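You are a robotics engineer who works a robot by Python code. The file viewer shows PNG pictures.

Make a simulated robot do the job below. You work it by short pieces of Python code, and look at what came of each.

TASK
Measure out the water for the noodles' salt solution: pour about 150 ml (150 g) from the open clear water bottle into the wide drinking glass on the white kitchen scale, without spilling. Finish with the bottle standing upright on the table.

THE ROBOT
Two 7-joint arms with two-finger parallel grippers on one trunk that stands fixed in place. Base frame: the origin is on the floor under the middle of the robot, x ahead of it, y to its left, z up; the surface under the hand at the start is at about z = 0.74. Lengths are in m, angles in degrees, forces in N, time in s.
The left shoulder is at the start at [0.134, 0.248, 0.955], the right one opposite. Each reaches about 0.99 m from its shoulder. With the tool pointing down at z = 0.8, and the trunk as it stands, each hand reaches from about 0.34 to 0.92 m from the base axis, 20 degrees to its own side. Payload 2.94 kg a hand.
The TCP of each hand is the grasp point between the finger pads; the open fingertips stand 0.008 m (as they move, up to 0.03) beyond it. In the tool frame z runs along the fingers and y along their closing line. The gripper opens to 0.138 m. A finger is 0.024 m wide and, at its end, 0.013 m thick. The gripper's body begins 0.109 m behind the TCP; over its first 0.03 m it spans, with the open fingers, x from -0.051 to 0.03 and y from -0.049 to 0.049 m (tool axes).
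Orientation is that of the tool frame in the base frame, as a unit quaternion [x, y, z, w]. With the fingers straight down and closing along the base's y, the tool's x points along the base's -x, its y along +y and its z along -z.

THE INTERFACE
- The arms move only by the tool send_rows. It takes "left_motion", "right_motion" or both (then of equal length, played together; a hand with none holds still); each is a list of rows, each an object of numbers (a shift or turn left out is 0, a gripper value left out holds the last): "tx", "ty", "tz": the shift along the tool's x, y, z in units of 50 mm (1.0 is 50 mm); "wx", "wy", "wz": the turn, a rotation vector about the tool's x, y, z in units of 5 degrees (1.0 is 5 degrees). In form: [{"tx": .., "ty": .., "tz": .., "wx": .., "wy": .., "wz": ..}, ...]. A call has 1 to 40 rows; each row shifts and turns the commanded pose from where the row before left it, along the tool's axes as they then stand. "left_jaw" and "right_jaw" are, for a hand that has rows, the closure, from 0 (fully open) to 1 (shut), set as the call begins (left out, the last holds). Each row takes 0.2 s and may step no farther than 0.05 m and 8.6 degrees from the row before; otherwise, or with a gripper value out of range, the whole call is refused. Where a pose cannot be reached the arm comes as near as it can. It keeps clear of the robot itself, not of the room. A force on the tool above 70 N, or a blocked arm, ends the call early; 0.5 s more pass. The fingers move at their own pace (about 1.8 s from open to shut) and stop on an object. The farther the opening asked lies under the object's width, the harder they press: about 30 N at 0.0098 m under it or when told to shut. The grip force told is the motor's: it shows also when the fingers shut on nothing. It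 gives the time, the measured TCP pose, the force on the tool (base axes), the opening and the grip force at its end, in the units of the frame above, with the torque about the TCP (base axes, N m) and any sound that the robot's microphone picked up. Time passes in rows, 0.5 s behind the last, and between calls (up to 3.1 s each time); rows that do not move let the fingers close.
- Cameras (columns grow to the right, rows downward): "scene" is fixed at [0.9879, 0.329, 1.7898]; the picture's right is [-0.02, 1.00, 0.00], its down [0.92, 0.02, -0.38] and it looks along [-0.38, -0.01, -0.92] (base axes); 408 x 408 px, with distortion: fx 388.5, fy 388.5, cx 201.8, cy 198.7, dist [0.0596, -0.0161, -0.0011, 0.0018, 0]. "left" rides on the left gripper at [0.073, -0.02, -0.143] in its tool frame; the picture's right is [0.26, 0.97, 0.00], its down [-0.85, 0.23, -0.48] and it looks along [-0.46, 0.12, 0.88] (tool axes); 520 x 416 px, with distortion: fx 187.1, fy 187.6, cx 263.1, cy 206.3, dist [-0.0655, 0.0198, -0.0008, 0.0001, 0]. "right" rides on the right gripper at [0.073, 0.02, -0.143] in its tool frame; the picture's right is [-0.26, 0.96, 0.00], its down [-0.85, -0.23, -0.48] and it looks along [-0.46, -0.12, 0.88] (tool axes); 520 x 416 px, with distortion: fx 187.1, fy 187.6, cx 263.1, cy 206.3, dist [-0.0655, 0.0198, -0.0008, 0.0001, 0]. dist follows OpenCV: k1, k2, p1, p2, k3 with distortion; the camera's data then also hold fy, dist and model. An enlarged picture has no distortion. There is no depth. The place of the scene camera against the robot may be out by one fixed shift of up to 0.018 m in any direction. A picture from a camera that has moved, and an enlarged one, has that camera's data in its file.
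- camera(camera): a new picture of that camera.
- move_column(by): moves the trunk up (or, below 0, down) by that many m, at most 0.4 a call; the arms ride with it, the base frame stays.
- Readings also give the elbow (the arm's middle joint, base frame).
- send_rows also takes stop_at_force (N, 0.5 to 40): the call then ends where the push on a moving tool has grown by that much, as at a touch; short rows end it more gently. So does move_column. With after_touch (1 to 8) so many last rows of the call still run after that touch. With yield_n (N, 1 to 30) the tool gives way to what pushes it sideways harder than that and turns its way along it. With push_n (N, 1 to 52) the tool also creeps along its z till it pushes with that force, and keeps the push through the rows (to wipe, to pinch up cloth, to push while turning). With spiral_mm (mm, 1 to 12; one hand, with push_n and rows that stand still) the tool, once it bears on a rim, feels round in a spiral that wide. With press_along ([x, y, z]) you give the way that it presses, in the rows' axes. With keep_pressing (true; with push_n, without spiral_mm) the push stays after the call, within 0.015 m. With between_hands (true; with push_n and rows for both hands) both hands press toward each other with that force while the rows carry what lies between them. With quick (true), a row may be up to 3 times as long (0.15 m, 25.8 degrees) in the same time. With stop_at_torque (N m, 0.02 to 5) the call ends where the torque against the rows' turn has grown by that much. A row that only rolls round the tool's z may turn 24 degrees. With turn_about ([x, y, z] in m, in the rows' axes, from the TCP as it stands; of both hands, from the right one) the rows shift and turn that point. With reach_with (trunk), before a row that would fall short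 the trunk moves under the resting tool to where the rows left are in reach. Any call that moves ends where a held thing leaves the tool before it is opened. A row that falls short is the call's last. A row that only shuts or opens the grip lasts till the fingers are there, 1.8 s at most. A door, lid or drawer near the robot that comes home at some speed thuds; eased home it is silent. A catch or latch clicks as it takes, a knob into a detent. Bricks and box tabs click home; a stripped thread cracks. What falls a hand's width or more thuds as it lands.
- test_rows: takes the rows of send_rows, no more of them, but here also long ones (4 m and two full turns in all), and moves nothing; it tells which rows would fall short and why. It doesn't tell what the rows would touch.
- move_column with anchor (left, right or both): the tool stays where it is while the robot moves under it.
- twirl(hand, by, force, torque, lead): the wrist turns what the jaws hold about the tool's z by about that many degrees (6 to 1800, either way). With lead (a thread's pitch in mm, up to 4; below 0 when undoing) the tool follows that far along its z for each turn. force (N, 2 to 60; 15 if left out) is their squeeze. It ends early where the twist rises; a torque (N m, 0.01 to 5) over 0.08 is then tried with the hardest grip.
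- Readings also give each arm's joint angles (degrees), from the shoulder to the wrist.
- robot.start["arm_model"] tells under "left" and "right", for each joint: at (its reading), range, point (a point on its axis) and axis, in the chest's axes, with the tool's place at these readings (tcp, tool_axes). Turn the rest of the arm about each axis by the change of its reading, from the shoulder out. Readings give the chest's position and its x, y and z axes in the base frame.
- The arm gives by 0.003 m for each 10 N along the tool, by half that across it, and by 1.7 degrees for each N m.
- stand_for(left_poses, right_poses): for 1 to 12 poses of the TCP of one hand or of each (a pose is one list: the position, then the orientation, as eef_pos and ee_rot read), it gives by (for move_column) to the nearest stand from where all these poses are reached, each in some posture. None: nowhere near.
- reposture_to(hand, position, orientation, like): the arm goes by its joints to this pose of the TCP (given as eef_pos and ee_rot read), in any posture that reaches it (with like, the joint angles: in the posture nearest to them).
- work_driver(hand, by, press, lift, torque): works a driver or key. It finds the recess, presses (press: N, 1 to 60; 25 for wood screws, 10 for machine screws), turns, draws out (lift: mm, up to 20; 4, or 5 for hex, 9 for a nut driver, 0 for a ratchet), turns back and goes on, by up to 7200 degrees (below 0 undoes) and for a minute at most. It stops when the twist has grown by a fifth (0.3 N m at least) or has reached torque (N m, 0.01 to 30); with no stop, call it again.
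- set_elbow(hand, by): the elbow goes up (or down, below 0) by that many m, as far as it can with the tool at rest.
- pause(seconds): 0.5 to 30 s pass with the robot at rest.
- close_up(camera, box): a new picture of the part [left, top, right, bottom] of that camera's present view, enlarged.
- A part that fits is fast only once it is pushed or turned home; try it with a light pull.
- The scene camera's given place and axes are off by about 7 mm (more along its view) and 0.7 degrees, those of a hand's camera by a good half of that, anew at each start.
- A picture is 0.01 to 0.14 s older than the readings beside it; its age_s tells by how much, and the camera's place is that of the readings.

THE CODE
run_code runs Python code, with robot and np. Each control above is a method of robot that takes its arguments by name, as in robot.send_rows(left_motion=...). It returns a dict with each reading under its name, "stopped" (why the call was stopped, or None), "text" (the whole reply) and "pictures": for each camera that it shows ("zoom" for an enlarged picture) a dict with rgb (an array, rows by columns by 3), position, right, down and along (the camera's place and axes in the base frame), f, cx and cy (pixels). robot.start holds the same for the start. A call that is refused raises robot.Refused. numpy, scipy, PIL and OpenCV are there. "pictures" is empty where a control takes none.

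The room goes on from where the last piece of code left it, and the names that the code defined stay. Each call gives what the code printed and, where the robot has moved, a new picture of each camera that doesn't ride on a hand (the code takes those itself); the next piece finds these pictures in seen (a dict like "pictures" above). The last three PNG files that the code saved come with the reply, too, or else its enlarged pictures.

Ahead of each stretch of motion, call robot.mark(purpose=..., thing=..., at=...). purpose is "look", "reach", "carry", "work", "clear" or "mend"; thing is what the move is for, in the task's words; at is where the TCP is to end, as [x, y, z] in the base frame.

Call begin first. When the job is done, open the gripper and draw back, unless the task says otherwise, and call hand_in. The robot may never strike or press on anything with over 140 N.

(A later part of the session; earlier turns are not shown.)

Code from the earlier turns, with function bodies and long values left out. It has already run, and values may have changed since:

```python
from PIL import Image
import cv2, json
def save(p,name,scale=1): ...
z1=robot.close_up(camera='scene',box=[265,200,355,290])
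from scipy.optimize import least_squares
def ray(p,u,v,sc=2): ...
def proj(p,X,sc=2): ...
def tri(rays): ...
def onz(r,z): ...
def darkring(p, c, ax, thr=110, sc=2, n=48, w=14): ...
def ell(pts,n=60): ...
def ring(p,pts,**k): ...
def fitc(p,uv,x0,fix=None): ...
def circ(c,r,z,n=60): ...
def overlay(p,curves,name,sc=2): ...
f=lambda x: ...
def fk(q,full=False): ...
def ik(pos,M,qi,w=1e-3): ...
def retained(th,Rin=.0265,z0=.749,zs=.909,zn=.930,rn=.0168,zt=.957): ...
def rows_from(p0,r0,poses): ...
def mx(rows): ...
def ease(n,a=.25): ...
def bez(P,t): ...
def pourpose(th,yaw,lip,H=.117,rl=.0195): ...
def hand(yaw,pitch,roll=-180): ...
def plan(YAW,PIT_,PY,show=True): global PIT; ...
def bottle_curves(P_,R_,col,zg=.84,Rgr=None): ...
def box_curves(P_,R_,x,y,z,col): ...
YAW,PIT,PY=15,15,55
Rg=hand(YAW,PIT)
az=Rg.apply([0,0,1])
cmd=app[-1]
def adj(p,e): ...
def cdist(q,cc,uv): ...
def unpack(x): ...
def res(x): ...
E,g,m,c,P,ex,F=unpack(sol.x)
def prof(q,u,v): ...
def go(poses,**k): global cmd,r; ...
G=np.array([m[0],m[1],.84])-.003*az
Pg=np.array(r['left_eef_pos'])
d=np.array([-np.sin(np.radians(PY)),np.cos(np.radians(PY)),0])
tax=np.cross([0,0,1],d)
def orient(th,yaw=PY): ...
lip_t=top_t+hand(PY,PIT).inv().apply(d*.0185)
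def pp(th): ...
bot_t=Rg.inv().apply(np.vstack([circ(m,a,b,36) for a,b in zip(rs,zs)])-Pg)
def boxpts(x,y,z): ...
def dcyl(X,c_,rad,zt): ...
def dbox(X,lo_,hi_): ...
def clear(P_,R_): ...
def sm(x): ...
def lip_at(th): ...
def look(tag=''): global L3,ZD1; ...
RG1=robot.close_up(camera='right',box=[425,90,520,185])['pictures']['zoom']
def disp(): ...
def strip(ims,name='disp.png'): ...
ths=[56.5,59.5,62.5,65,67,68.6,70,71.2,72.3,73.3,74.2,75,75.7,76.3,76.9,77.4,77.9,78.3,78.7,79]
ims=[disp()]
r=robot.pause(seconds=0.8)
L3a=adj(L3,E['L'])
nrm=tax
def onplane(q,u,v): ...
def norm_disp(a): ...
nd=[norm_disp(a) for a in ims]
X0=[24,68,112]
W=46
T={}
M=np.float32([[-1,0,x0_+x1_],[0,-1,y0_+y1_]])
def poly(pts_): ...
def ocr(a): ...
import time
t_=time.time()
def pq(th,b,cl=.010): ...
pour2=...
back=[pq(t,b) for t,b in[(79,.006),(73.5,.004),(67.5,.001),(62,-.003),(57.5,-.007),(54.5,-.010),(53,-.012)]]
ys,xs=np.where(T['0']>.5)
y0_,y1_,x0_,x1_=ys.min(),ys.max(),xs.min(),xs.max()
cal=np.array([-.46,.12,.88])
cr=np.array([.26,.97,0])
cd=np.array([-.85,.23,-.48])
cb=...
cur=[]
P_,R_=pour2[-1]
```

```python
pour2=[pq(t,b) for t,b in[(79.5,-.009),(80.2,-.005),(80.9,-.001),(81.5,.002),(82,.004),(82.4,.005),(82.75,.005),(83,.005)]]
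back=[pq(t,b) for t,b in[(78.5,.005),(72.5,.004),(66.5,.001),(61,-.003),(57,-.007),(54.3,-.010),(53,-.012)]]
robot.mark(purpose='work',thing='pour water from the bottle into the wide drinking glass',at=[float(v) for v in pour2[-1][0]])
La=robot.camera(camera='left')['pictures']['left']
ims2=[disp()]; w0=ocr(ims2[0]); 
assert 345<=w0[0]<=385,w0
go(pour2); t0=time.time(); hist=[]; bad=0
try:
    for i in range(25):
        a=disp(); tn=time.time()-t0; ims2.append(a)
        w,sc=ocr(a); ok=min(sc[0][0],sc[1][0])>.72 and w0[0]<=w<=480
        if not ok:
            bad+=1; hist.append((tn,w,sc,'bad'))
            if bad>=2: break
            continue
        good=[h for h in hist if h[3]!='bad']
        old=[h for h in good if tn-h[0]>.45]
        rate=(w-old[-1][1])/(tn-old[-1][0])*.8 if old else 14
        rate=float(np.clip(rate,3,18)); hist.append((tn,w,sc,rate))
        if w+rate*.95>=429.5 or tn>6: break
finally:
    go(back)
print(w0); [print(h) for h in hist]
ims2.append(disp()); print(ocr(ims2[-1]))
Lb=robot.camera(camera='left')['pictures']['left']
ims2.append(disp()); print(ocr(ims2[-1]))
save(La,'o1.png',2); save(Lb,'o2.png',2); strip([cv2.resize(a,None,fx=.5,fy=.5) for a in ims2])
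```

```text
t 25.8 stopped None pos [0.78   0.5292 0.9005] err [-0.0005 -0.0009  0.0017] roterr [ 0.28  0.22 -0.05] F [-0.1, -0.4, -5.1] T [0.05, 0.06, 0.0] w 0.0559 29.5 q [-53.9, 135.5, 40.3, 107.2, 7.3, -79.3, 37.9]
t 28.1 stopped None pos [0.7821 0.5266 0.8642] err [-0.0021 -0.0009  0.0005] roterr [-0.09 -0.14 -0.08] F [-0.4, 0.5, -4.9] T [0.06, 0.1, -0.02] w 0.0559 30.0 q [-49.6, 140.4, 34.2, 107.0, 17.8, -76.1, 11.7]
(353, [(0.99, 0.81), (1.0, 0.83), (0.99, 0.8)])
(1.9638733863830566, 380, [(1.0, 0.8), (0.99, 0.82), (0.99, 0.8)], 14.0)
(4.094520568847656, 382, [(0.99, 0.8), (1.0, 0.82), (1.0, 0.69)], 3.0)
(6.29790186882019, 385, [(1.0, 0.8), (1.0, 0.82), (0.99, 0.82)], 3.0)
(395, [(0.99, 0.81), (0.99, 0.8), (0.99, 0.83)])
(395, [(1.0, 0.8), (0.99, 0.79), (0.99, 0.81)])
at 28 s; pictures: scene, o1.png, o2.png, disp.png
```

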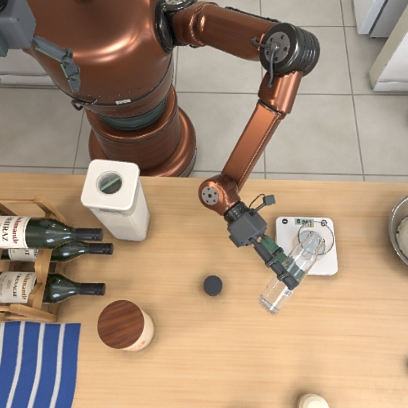

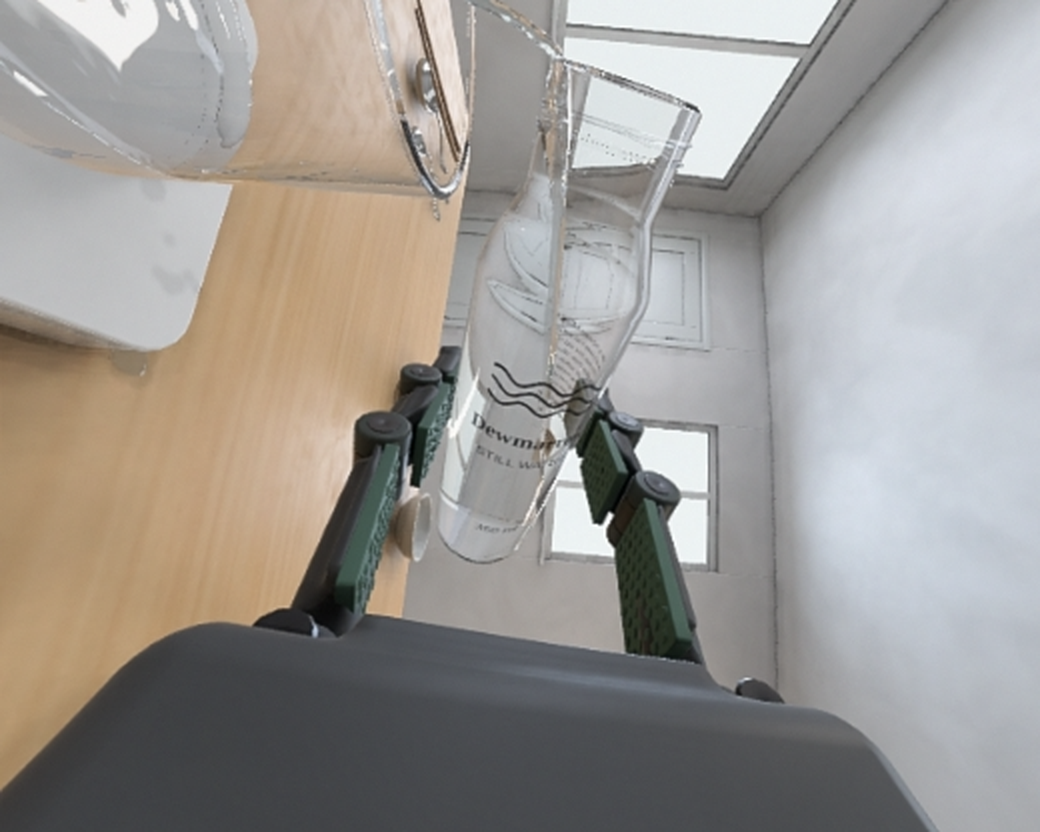

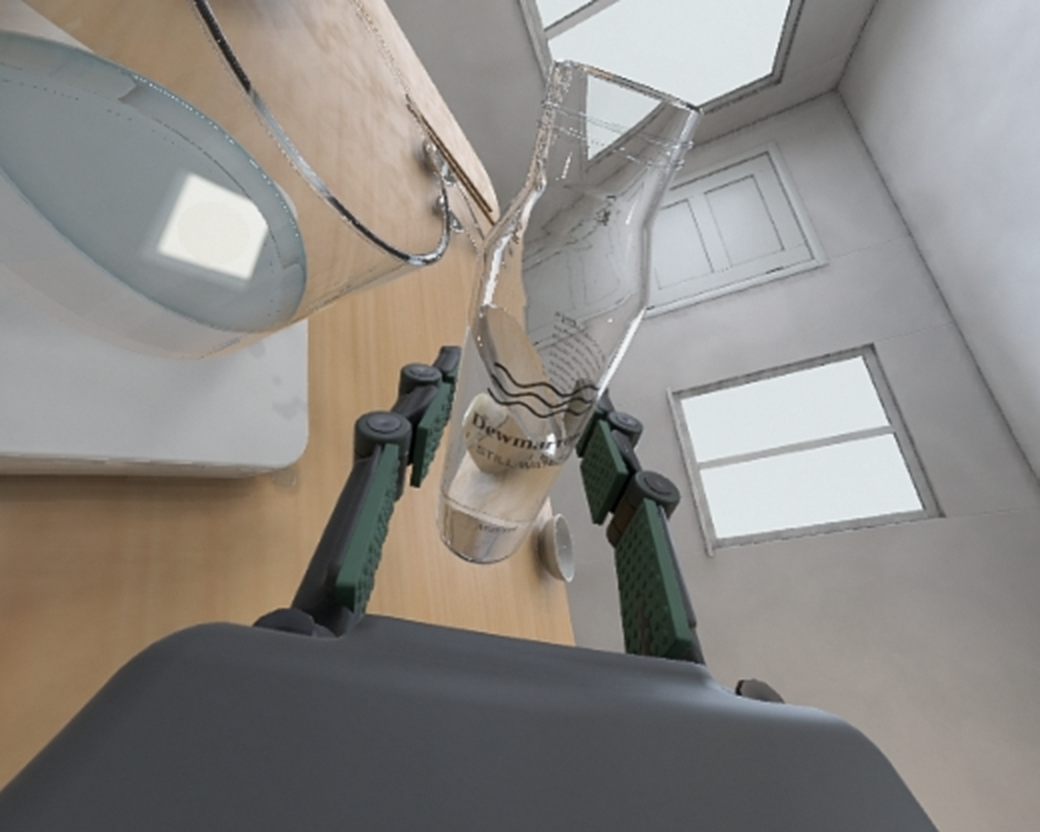

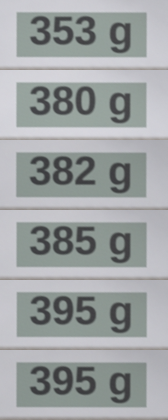

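```python
from scipy.interpolate import RegularGridInterpolator
def vol(th,h,Rin=.0262,z0=.749,zs=.906,zn=.928,rn=.0170,zt=.955):
    z=np.linspace(z0,zt,300); r_=np.interp(z,[z0,zs,zn,zt],[Rin,Rin,rn,rn]); t=np.radians(th)
    x0=np.clip(((z-zt)*np.cos(t)+rn*np.sin(t)-h)/np.sin(t)/r_,-1,1)
    return (r_*r_*(np.arccos(x0)-x0*np.sqrt(1-x0*x0))).mean()*(zt-z0)*1e6
TH=np.arange(50,90.1,.25); HH=np.linspace(0,.02,41); VV=np.array([[vol(a,b) for b in HH] for a in TH])
def head(th,V):
    i=(th-50)/.25; j=int(i); row=VV[j]*(1-(i-j))+VV[j+1]*(i-j); return np.interp(V,row,HH)
def traj(t0,th0,lst): return [(t0,th0)]+[(t0+.2*(i+1),a) for i,a in enumerate(lst)]
K=traj(17,55,ths)+traj(23.7,79,[79.5,80.2,80.9,81.5,82,82.4,82.75,83])+traj(26.2,83,[78.5,72.5,66.5,61,57,54.3,53])
def simu(x,K,T1):
    V0,k,tau=x; K=np.array(K); ts=np.arange(17,T1,.02); V=V0; y=0; out=[];Qs=[]
    for t in ts:
        Q=k*head(np.interp(t-.3,K[:,0],K[:,1]),V)**2*1e6; V-=Q*.02; y+=(V0-V-y)*min(1,.02/tau); out.append(y+280);Qs.append(Q)
    return ts,np.array(out),np.array(Qs)
D=np.array([(21.55,336),(22.75,348),(23.1,352),(23.55,353),(25.85,380),(25.95,382),(26.05,385),(28.2,395)])
def rs_(x):
    ts,y,Q=simu(x,K,28.5); return np.r_[np.interp(D[:,0],ts,y)-D[:,1],(x[2]-.25)/.2]
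ft=least_squares(rs_,[335,.38,.25],x_scale=[5,.05,.1],diff_step=1e-3); print(ft.x,ft.fun)
up=[55,59,64,69,73.3,76.7,79.3,81.3,82.7,83.4,83.6]
for hold in(1,1.5,2,2.5,3):
    K2=K+traj(29,53,up)+traj(29+.2*len(up)+hold,up[-1],[78.5,72.5,66.5,61,57,54.3,53])
    ts,y,Q=simu(ft.x,K2,37); tc=29+.2*len(up)+hold
    print(hold,'reading at cut',np.interp(tc-.15,ts,y).round(1),'Q',np.interp(tc,ts,Q).round(1),'final',y[-1].round(1),'Qmax',Q[ts>29].max().round(1))
```

```text
[382.3153   0.1049   0.2086] [-2.0424  0.3699 -0.3556  2.4132  0.9845  0.536  -0.9444 -1.0065 -0.2071]
1 reading at cut 406.2 Q 11.2 final 414.1 Qmax 13.3
1.5 reading at cut 411.9 Q 10.1 final 418.9 Qmax 13.3
2 reading at cut 417.1 Q 9.1 final 423.3 Qmax 13.3
2.5 reading at cut 421.7 Q 8.2 final 427.3 Qmax 13.3
3 reading at cut 425.8 Q 7.5 final 431.0 Qmax 13.3
at 28 s; pictures: none, as the robot has not moved
```

```python
bs=[-.010,-.007,-.003,0,.002,.004,.005,.005,.005,.005,.005]
pour3=[pq(t,b) for t,b in zip(up,bs)]
back=[pq(t,b) for t,b in[(79,.005),(73,.004),(67,.001),(61.5,-.003),(57.3,-.007),(54.4,-.010),(53,-.012)]]
robot.mark(purpose='work',thing='pour water from the bottle into the wide drinking glass',at=[float(v) for v in pour3[-1][0]])
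go(pour3); hist=[]; bad=0; ims3=[]
try:
    for i in range(30):
        a=disp(); ims3.append(a)
        w,sc=ocr(a); hist.append((w,min(x[0] for x in sc)))
        if not(min(sc[0][0],sc[1][0])>.72 and 390<=w<=480):
            bad+=1
            if bad>=2: break
            continue
        if w>=425: break
        time.sleep(float(np.clip((425-w)/25-.15,0,.4)))
finally:
    go(back)
print(hist)
ims3.append(disp()); print(ocr(ims3[-1]))
Lb=robot.camera(camera='left')['pictures']['left']
save(Lb,'o2.png',2); strip([cv2.resize(a,None,fx=.5,fy=.5) for a in ims3[-8:]])
```

```text
t 30.8 stopped None pos [0.7795 0.5292 0.9004] err [-0.0009 -0.001   0.0009] roterr [-0.05  0.05 -0.11] F [-0.1, 0.4, -5.5] T [0.07, 0.08, 0.01] w 0.0559 30.1 q [-52.9, 135.6, 39.3, 107.4, 7.6, -79.1, 39.0]
t 35.0 stopped None pos [0.7838 0.5265 0.8648] err [-0.0004 -0.001   0.0011] roterr [-0.03  0.12 -0.  ] F [0.5, -0.4, -4.1] T [0.05, 0.09, -0.01] w 0.0559 30.4 q [-50.2, 140.4, 34.8, 106.6, 18.0, -75.9, 11.4]
[(397, 0.98), (406, 0.98), (413, 0.98), (418, 0.97), (420, 1.0), (421, 0.99), (422, 0.99), (423, 0.99), (424, 0.99), (425, 0.99)]
(429, [(0.99, 0.5), (0.99, 0.69), (0.98, 0.8)])
at 35 s; pictures: scene, o2.png, disp.png
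```

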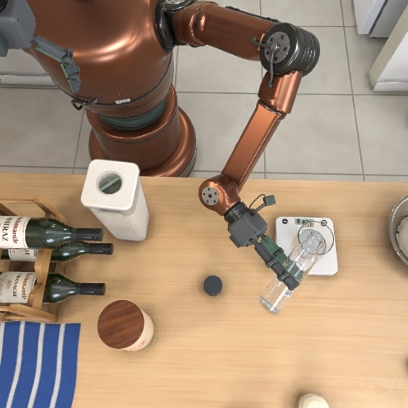

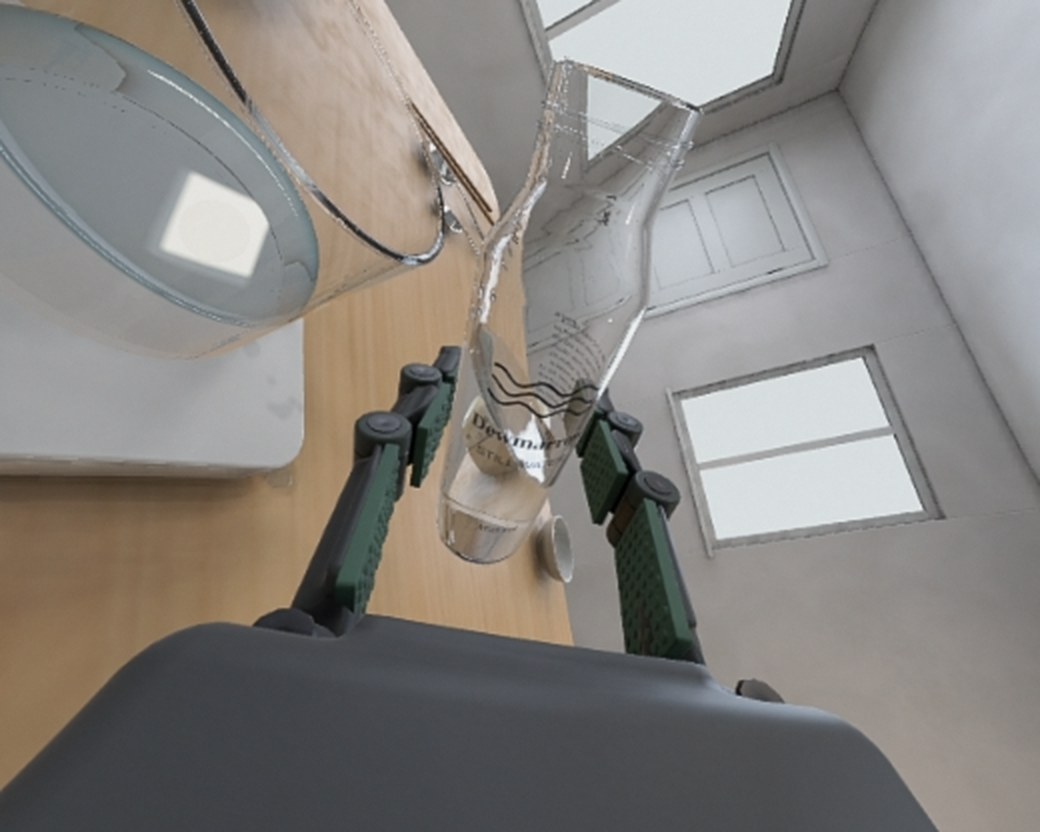

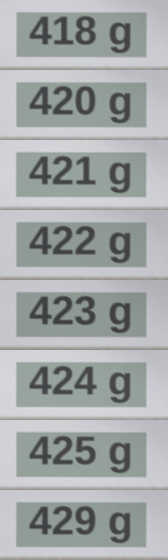

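```python
Pc=cmd[0]; Gu=G+[0,0,.007]; ret=[]; N=20
for i,t in enumerate(ease(N,.25)):
    u=(i+1)/N
    ret.append((bez([Pc,Pc+[.014,-.03,.03],G+[0,0,.075],Gu],t),orient(53*(1-sm(u/.78)),PY+(YAW-PY)*sm((u-.08)/.8))))
C=np.array([clear(*x) for x in ret]); print(C.min(0),C[:,2],mx(rows_from(*cmd,ret)))
assert C[:,0].min()>=.009
robot.mark(purpose='carry',thing='open clear water bottle',at=[float(v) for v in G])
go(ret)
assert r['stopped'] is None
go([(Gu-[0,0,dz],Rg) for dz in(.003,.005,.007,.009,.011)],stop_at_force=3.5)
print(r['text'])
L4=robot.camera(camera='left')['pictures']['left']; save(L4,'o1.png',2)
ZF3=robot.close_up(camera='scene',box=[190,255,280,345])['pictures']['zoom']
overlay(adj(ZF3,E['S']),[(circ(m,.0281,.7445),'red'),(circ(m,.0183,m[2]),'red')],'o3.png')
```

```text
[0.012 0.055 0.005 0.041 0.028 0.045 0.068 0.056] [0.037 0.038 0.039 0.04  0.042 0.043 0.044 0.044 0.045 0.046 0.046 0.045 0.043 0.04  0.035 0.028 0.02  0.012 0.007 0.005] (np.float64(0.013499827168172305), np.float64(6.242976948196921))
t 39.9 stopped None pos [0.8755 0.3946 0.8477] err [-0.0013 -0.0019 -0.0001] roterr [-0.14 -0.19 -0.07] F [-1.8, -0.4, -4.9] T [0.04, -0.02, -0.02] w 0.0559 29.8 q [-50.5, 146.7, 35.3, 97.0, 4.1, -47.6, -39.4]
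t 41.5 stopped stopped in row 5 (left hand): the force on the tool changed by as much as was asked; the commanded pose now lies on the row's line, as far along as the tool got pos [0.8753 0.3952 0.8422] err [-0.0015 -0.0013  0.0054] roterr [-0.05 -0.18  0.  ] F [-0.5, 0.3, -0.9] T [-0.02, 0.04, -0.03] w 0.0559 29.1 q [-50.5, 146.4, 35.5, 97.2, 3.8, -47.9, -39.4]
stopped in row 5 (left hand): the force on the tool changed by as much as was asked; the commanded pose now lies on the row's line, as far along as the tool got
time_s: 41.5
left_eef_pos: [0.8753, 0.3952, 0.8422]
left_ee_rot: [0.786, 0.104, 0.605, -0.079]
left_force: [-0.5, 0.3, -0.9]
left_ft_torque: [-0.02, 0.04, -0.03]
left_grip_width: 0.0559
left_grasp_force: 29.1
left_joint angles: [-50.5, 146.4, 35.5, 97.2, 3.8, -47.9, -39.4]
left_elbow: [0.3779, 0.4729, 1.1086]
right_eef_pos: [0.5103, 0.0035, 1.191]
right_ee_rot: [0.0, 1.0, 0.0, 0.0]
right_force: [0.7, 0.1, -1.4]
right_ft_torque: [0.02, -0.02, -0.02]
right_grip_width: 0.1382
right_grasp_force: 0.1
right_joint angles: [156.8, 43.6, -90.6, 60.3, -44.8, 115.8, -122.9]
right_elbow: [0.3833, -0.2735, 1.2774]
left joints allow a turn about the tool's z of: [130.0, -220.0]
trunk travel left (down, up): [-0.131, 0.603]
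chest position: [0.1086, -0.0001, 0.9578]
chest axes: [[0.9538, -0.0002, -0.3004], [0.0001, 1.0, -0.0005], [0.3004, 0.0005, 0.9538]]
stopped in row 5 (left hand): the force on the tool changed by as much as was asked; the commanded pose now lies on the row's line, as far along as the tool got
at 41 s; pictures: scene, o1.png, o3.png
```

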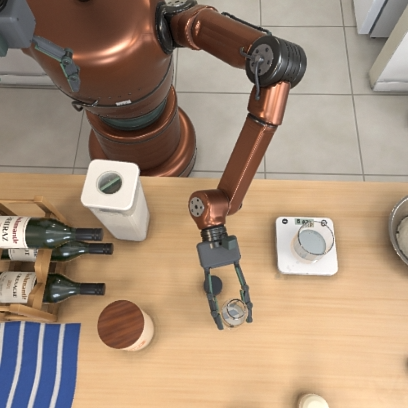

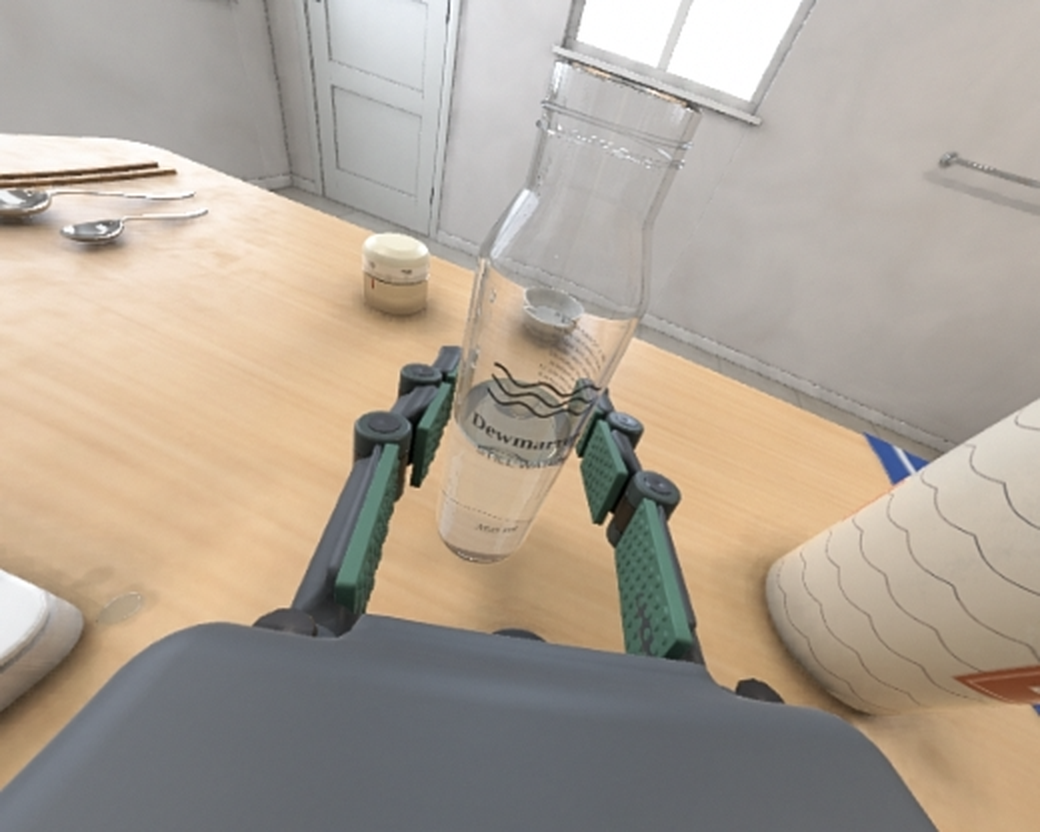

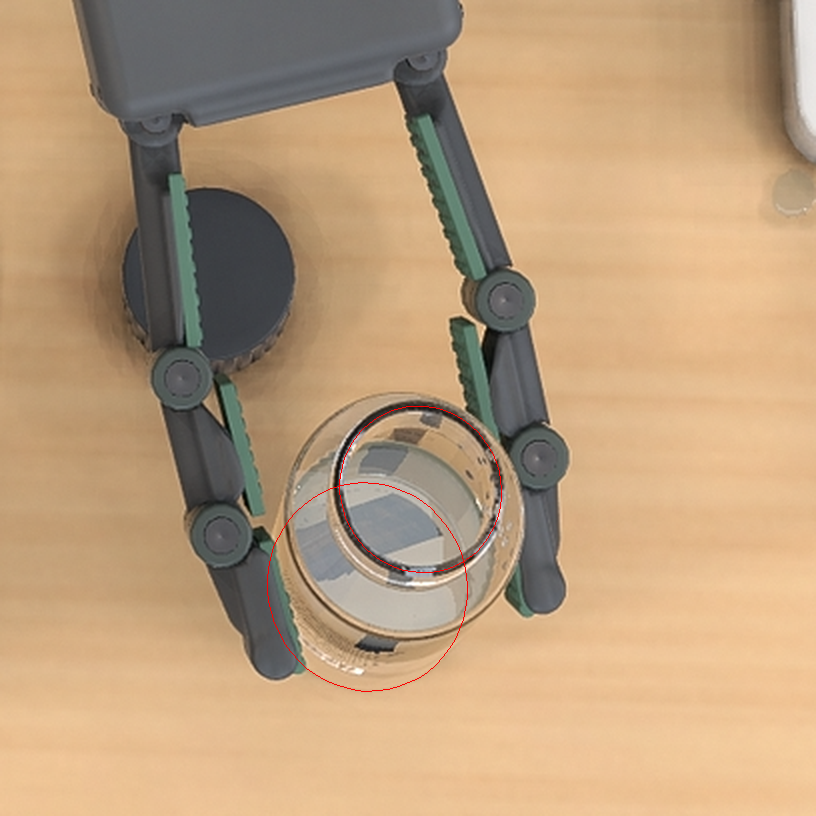

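```python
P0=np.array(r['left_eef_pos']); cmd=(P0,Rg)
Pe=P0-.13*az+[0,0,.07]
robot.mark(purpose='clear',thing='open clear water bottle',at=[float(v) for v in Pe])
go([(P0,Rg)]*4+[(bez([P0,P0-.07*az,P0-.11*az+[0,0,.02],Pe],t),Rg) for t in ease(10,.3)],left_jaw=0.0)
ZE=robot.close_up(camera='scene',box=[195,200,345,350])['pictures']['zoom']; save(ZE,'o1.png',2.5)
ZS=robot.close_up(camera='scene',box=[262,208,346,292])['pictures']['zoom']; save(ZS,'o2.png',2.5)
L5=robot.camera(camera='left')['pictures']['left']; save(L5,'o3.png',2)
```

```text
t 47.0 stopped None pos [0.7557 0.3632 0.9437] err [ 0.0017  0.0005 -0.0021] roterr [-0.22 -0.11  0.03] F [-0.1, -0.7, -0.4] T [-0.02, -0.01, -0.01] w 0.1378 0.1 q [-27.4, 130.5, 32.3, 126.4, 15.5, -61.0, -58.7]
at 47 s; pictures: scene, o1.png, o2.png, o3.png
```

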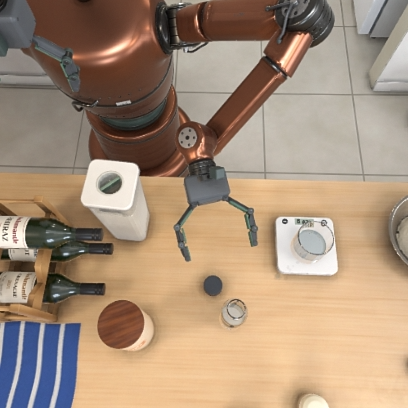

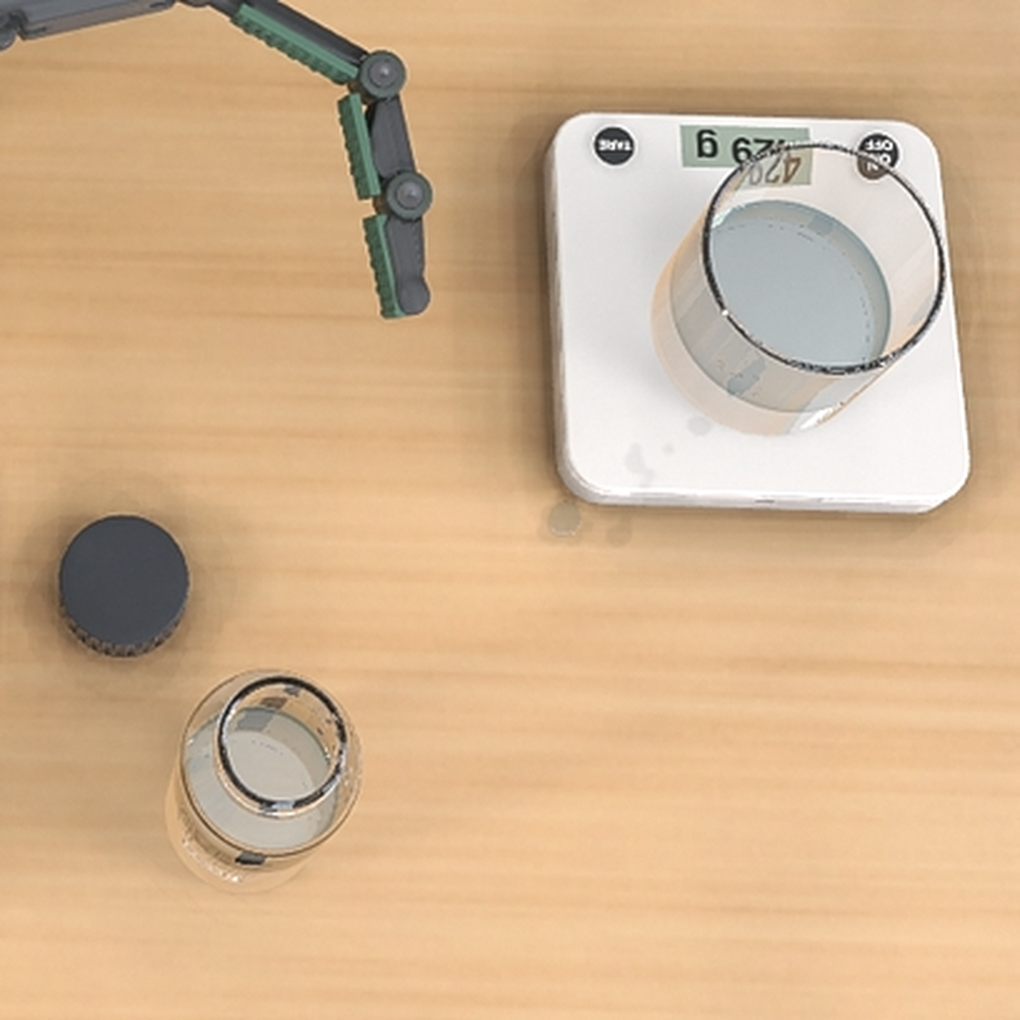

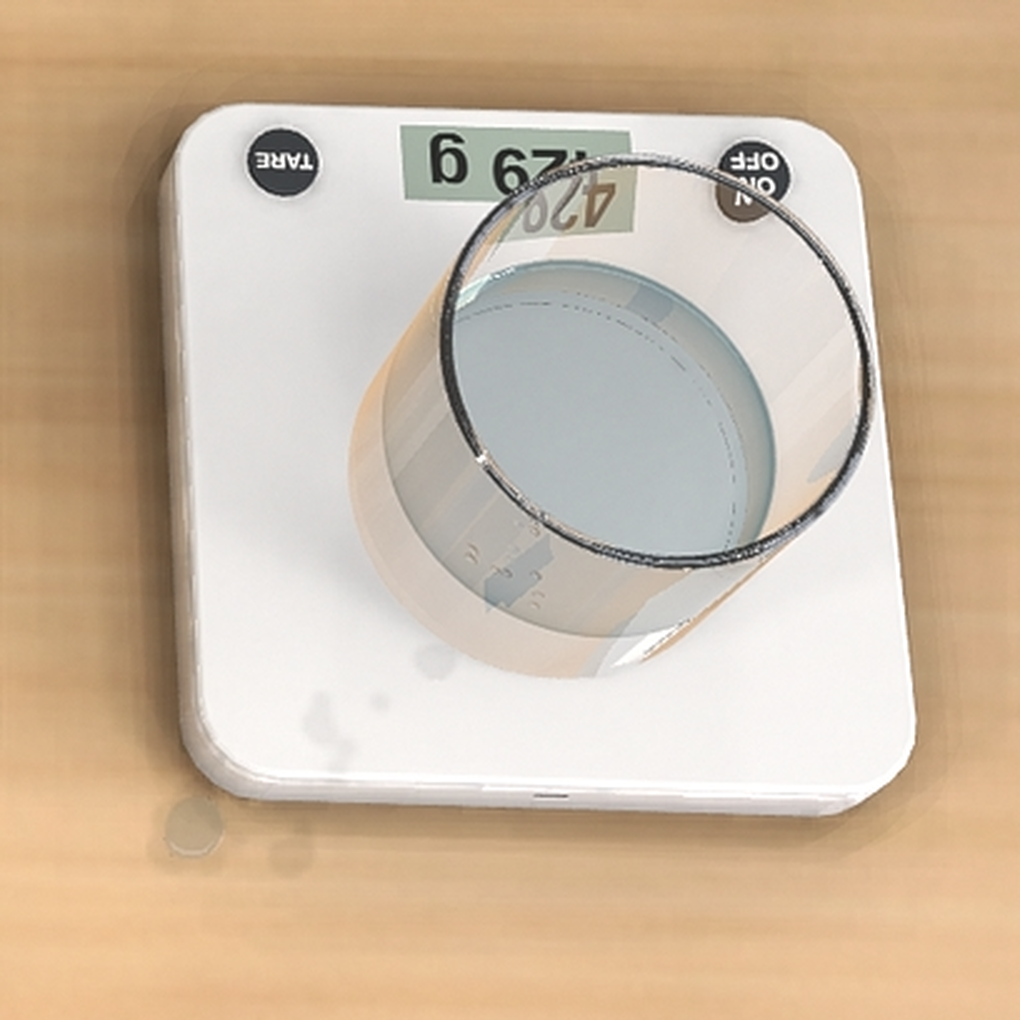

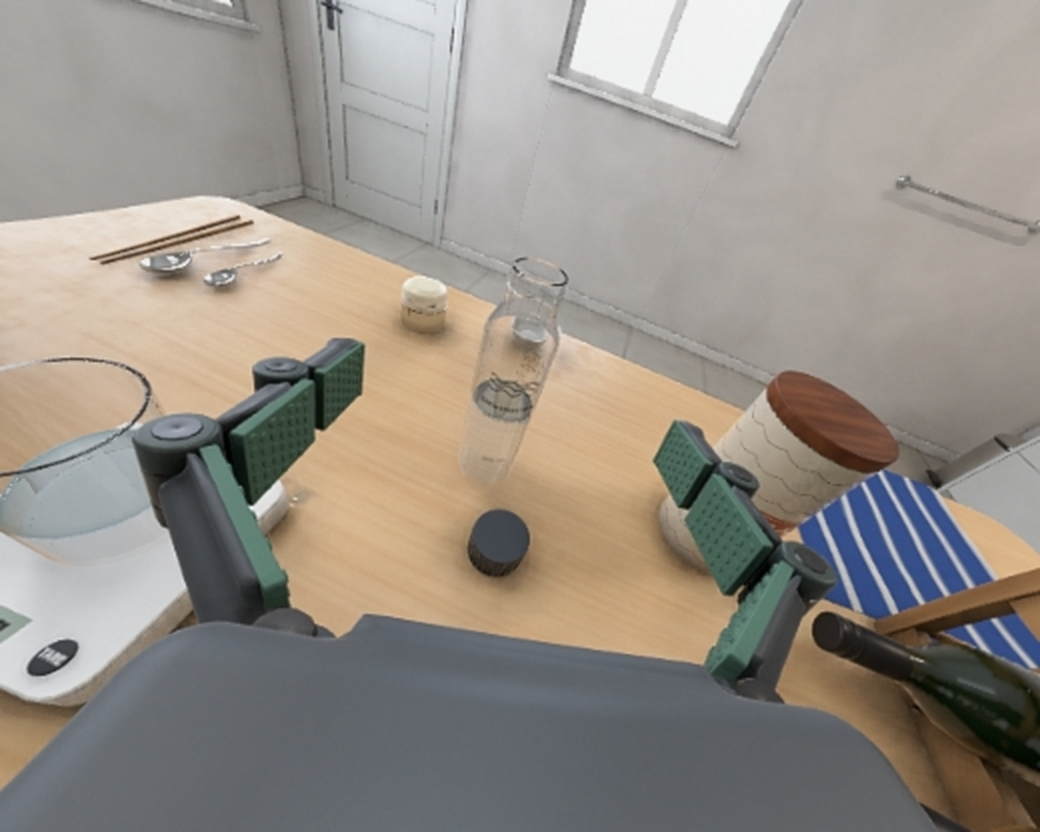

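Request:
hand_in()

```text
Handed in.
```

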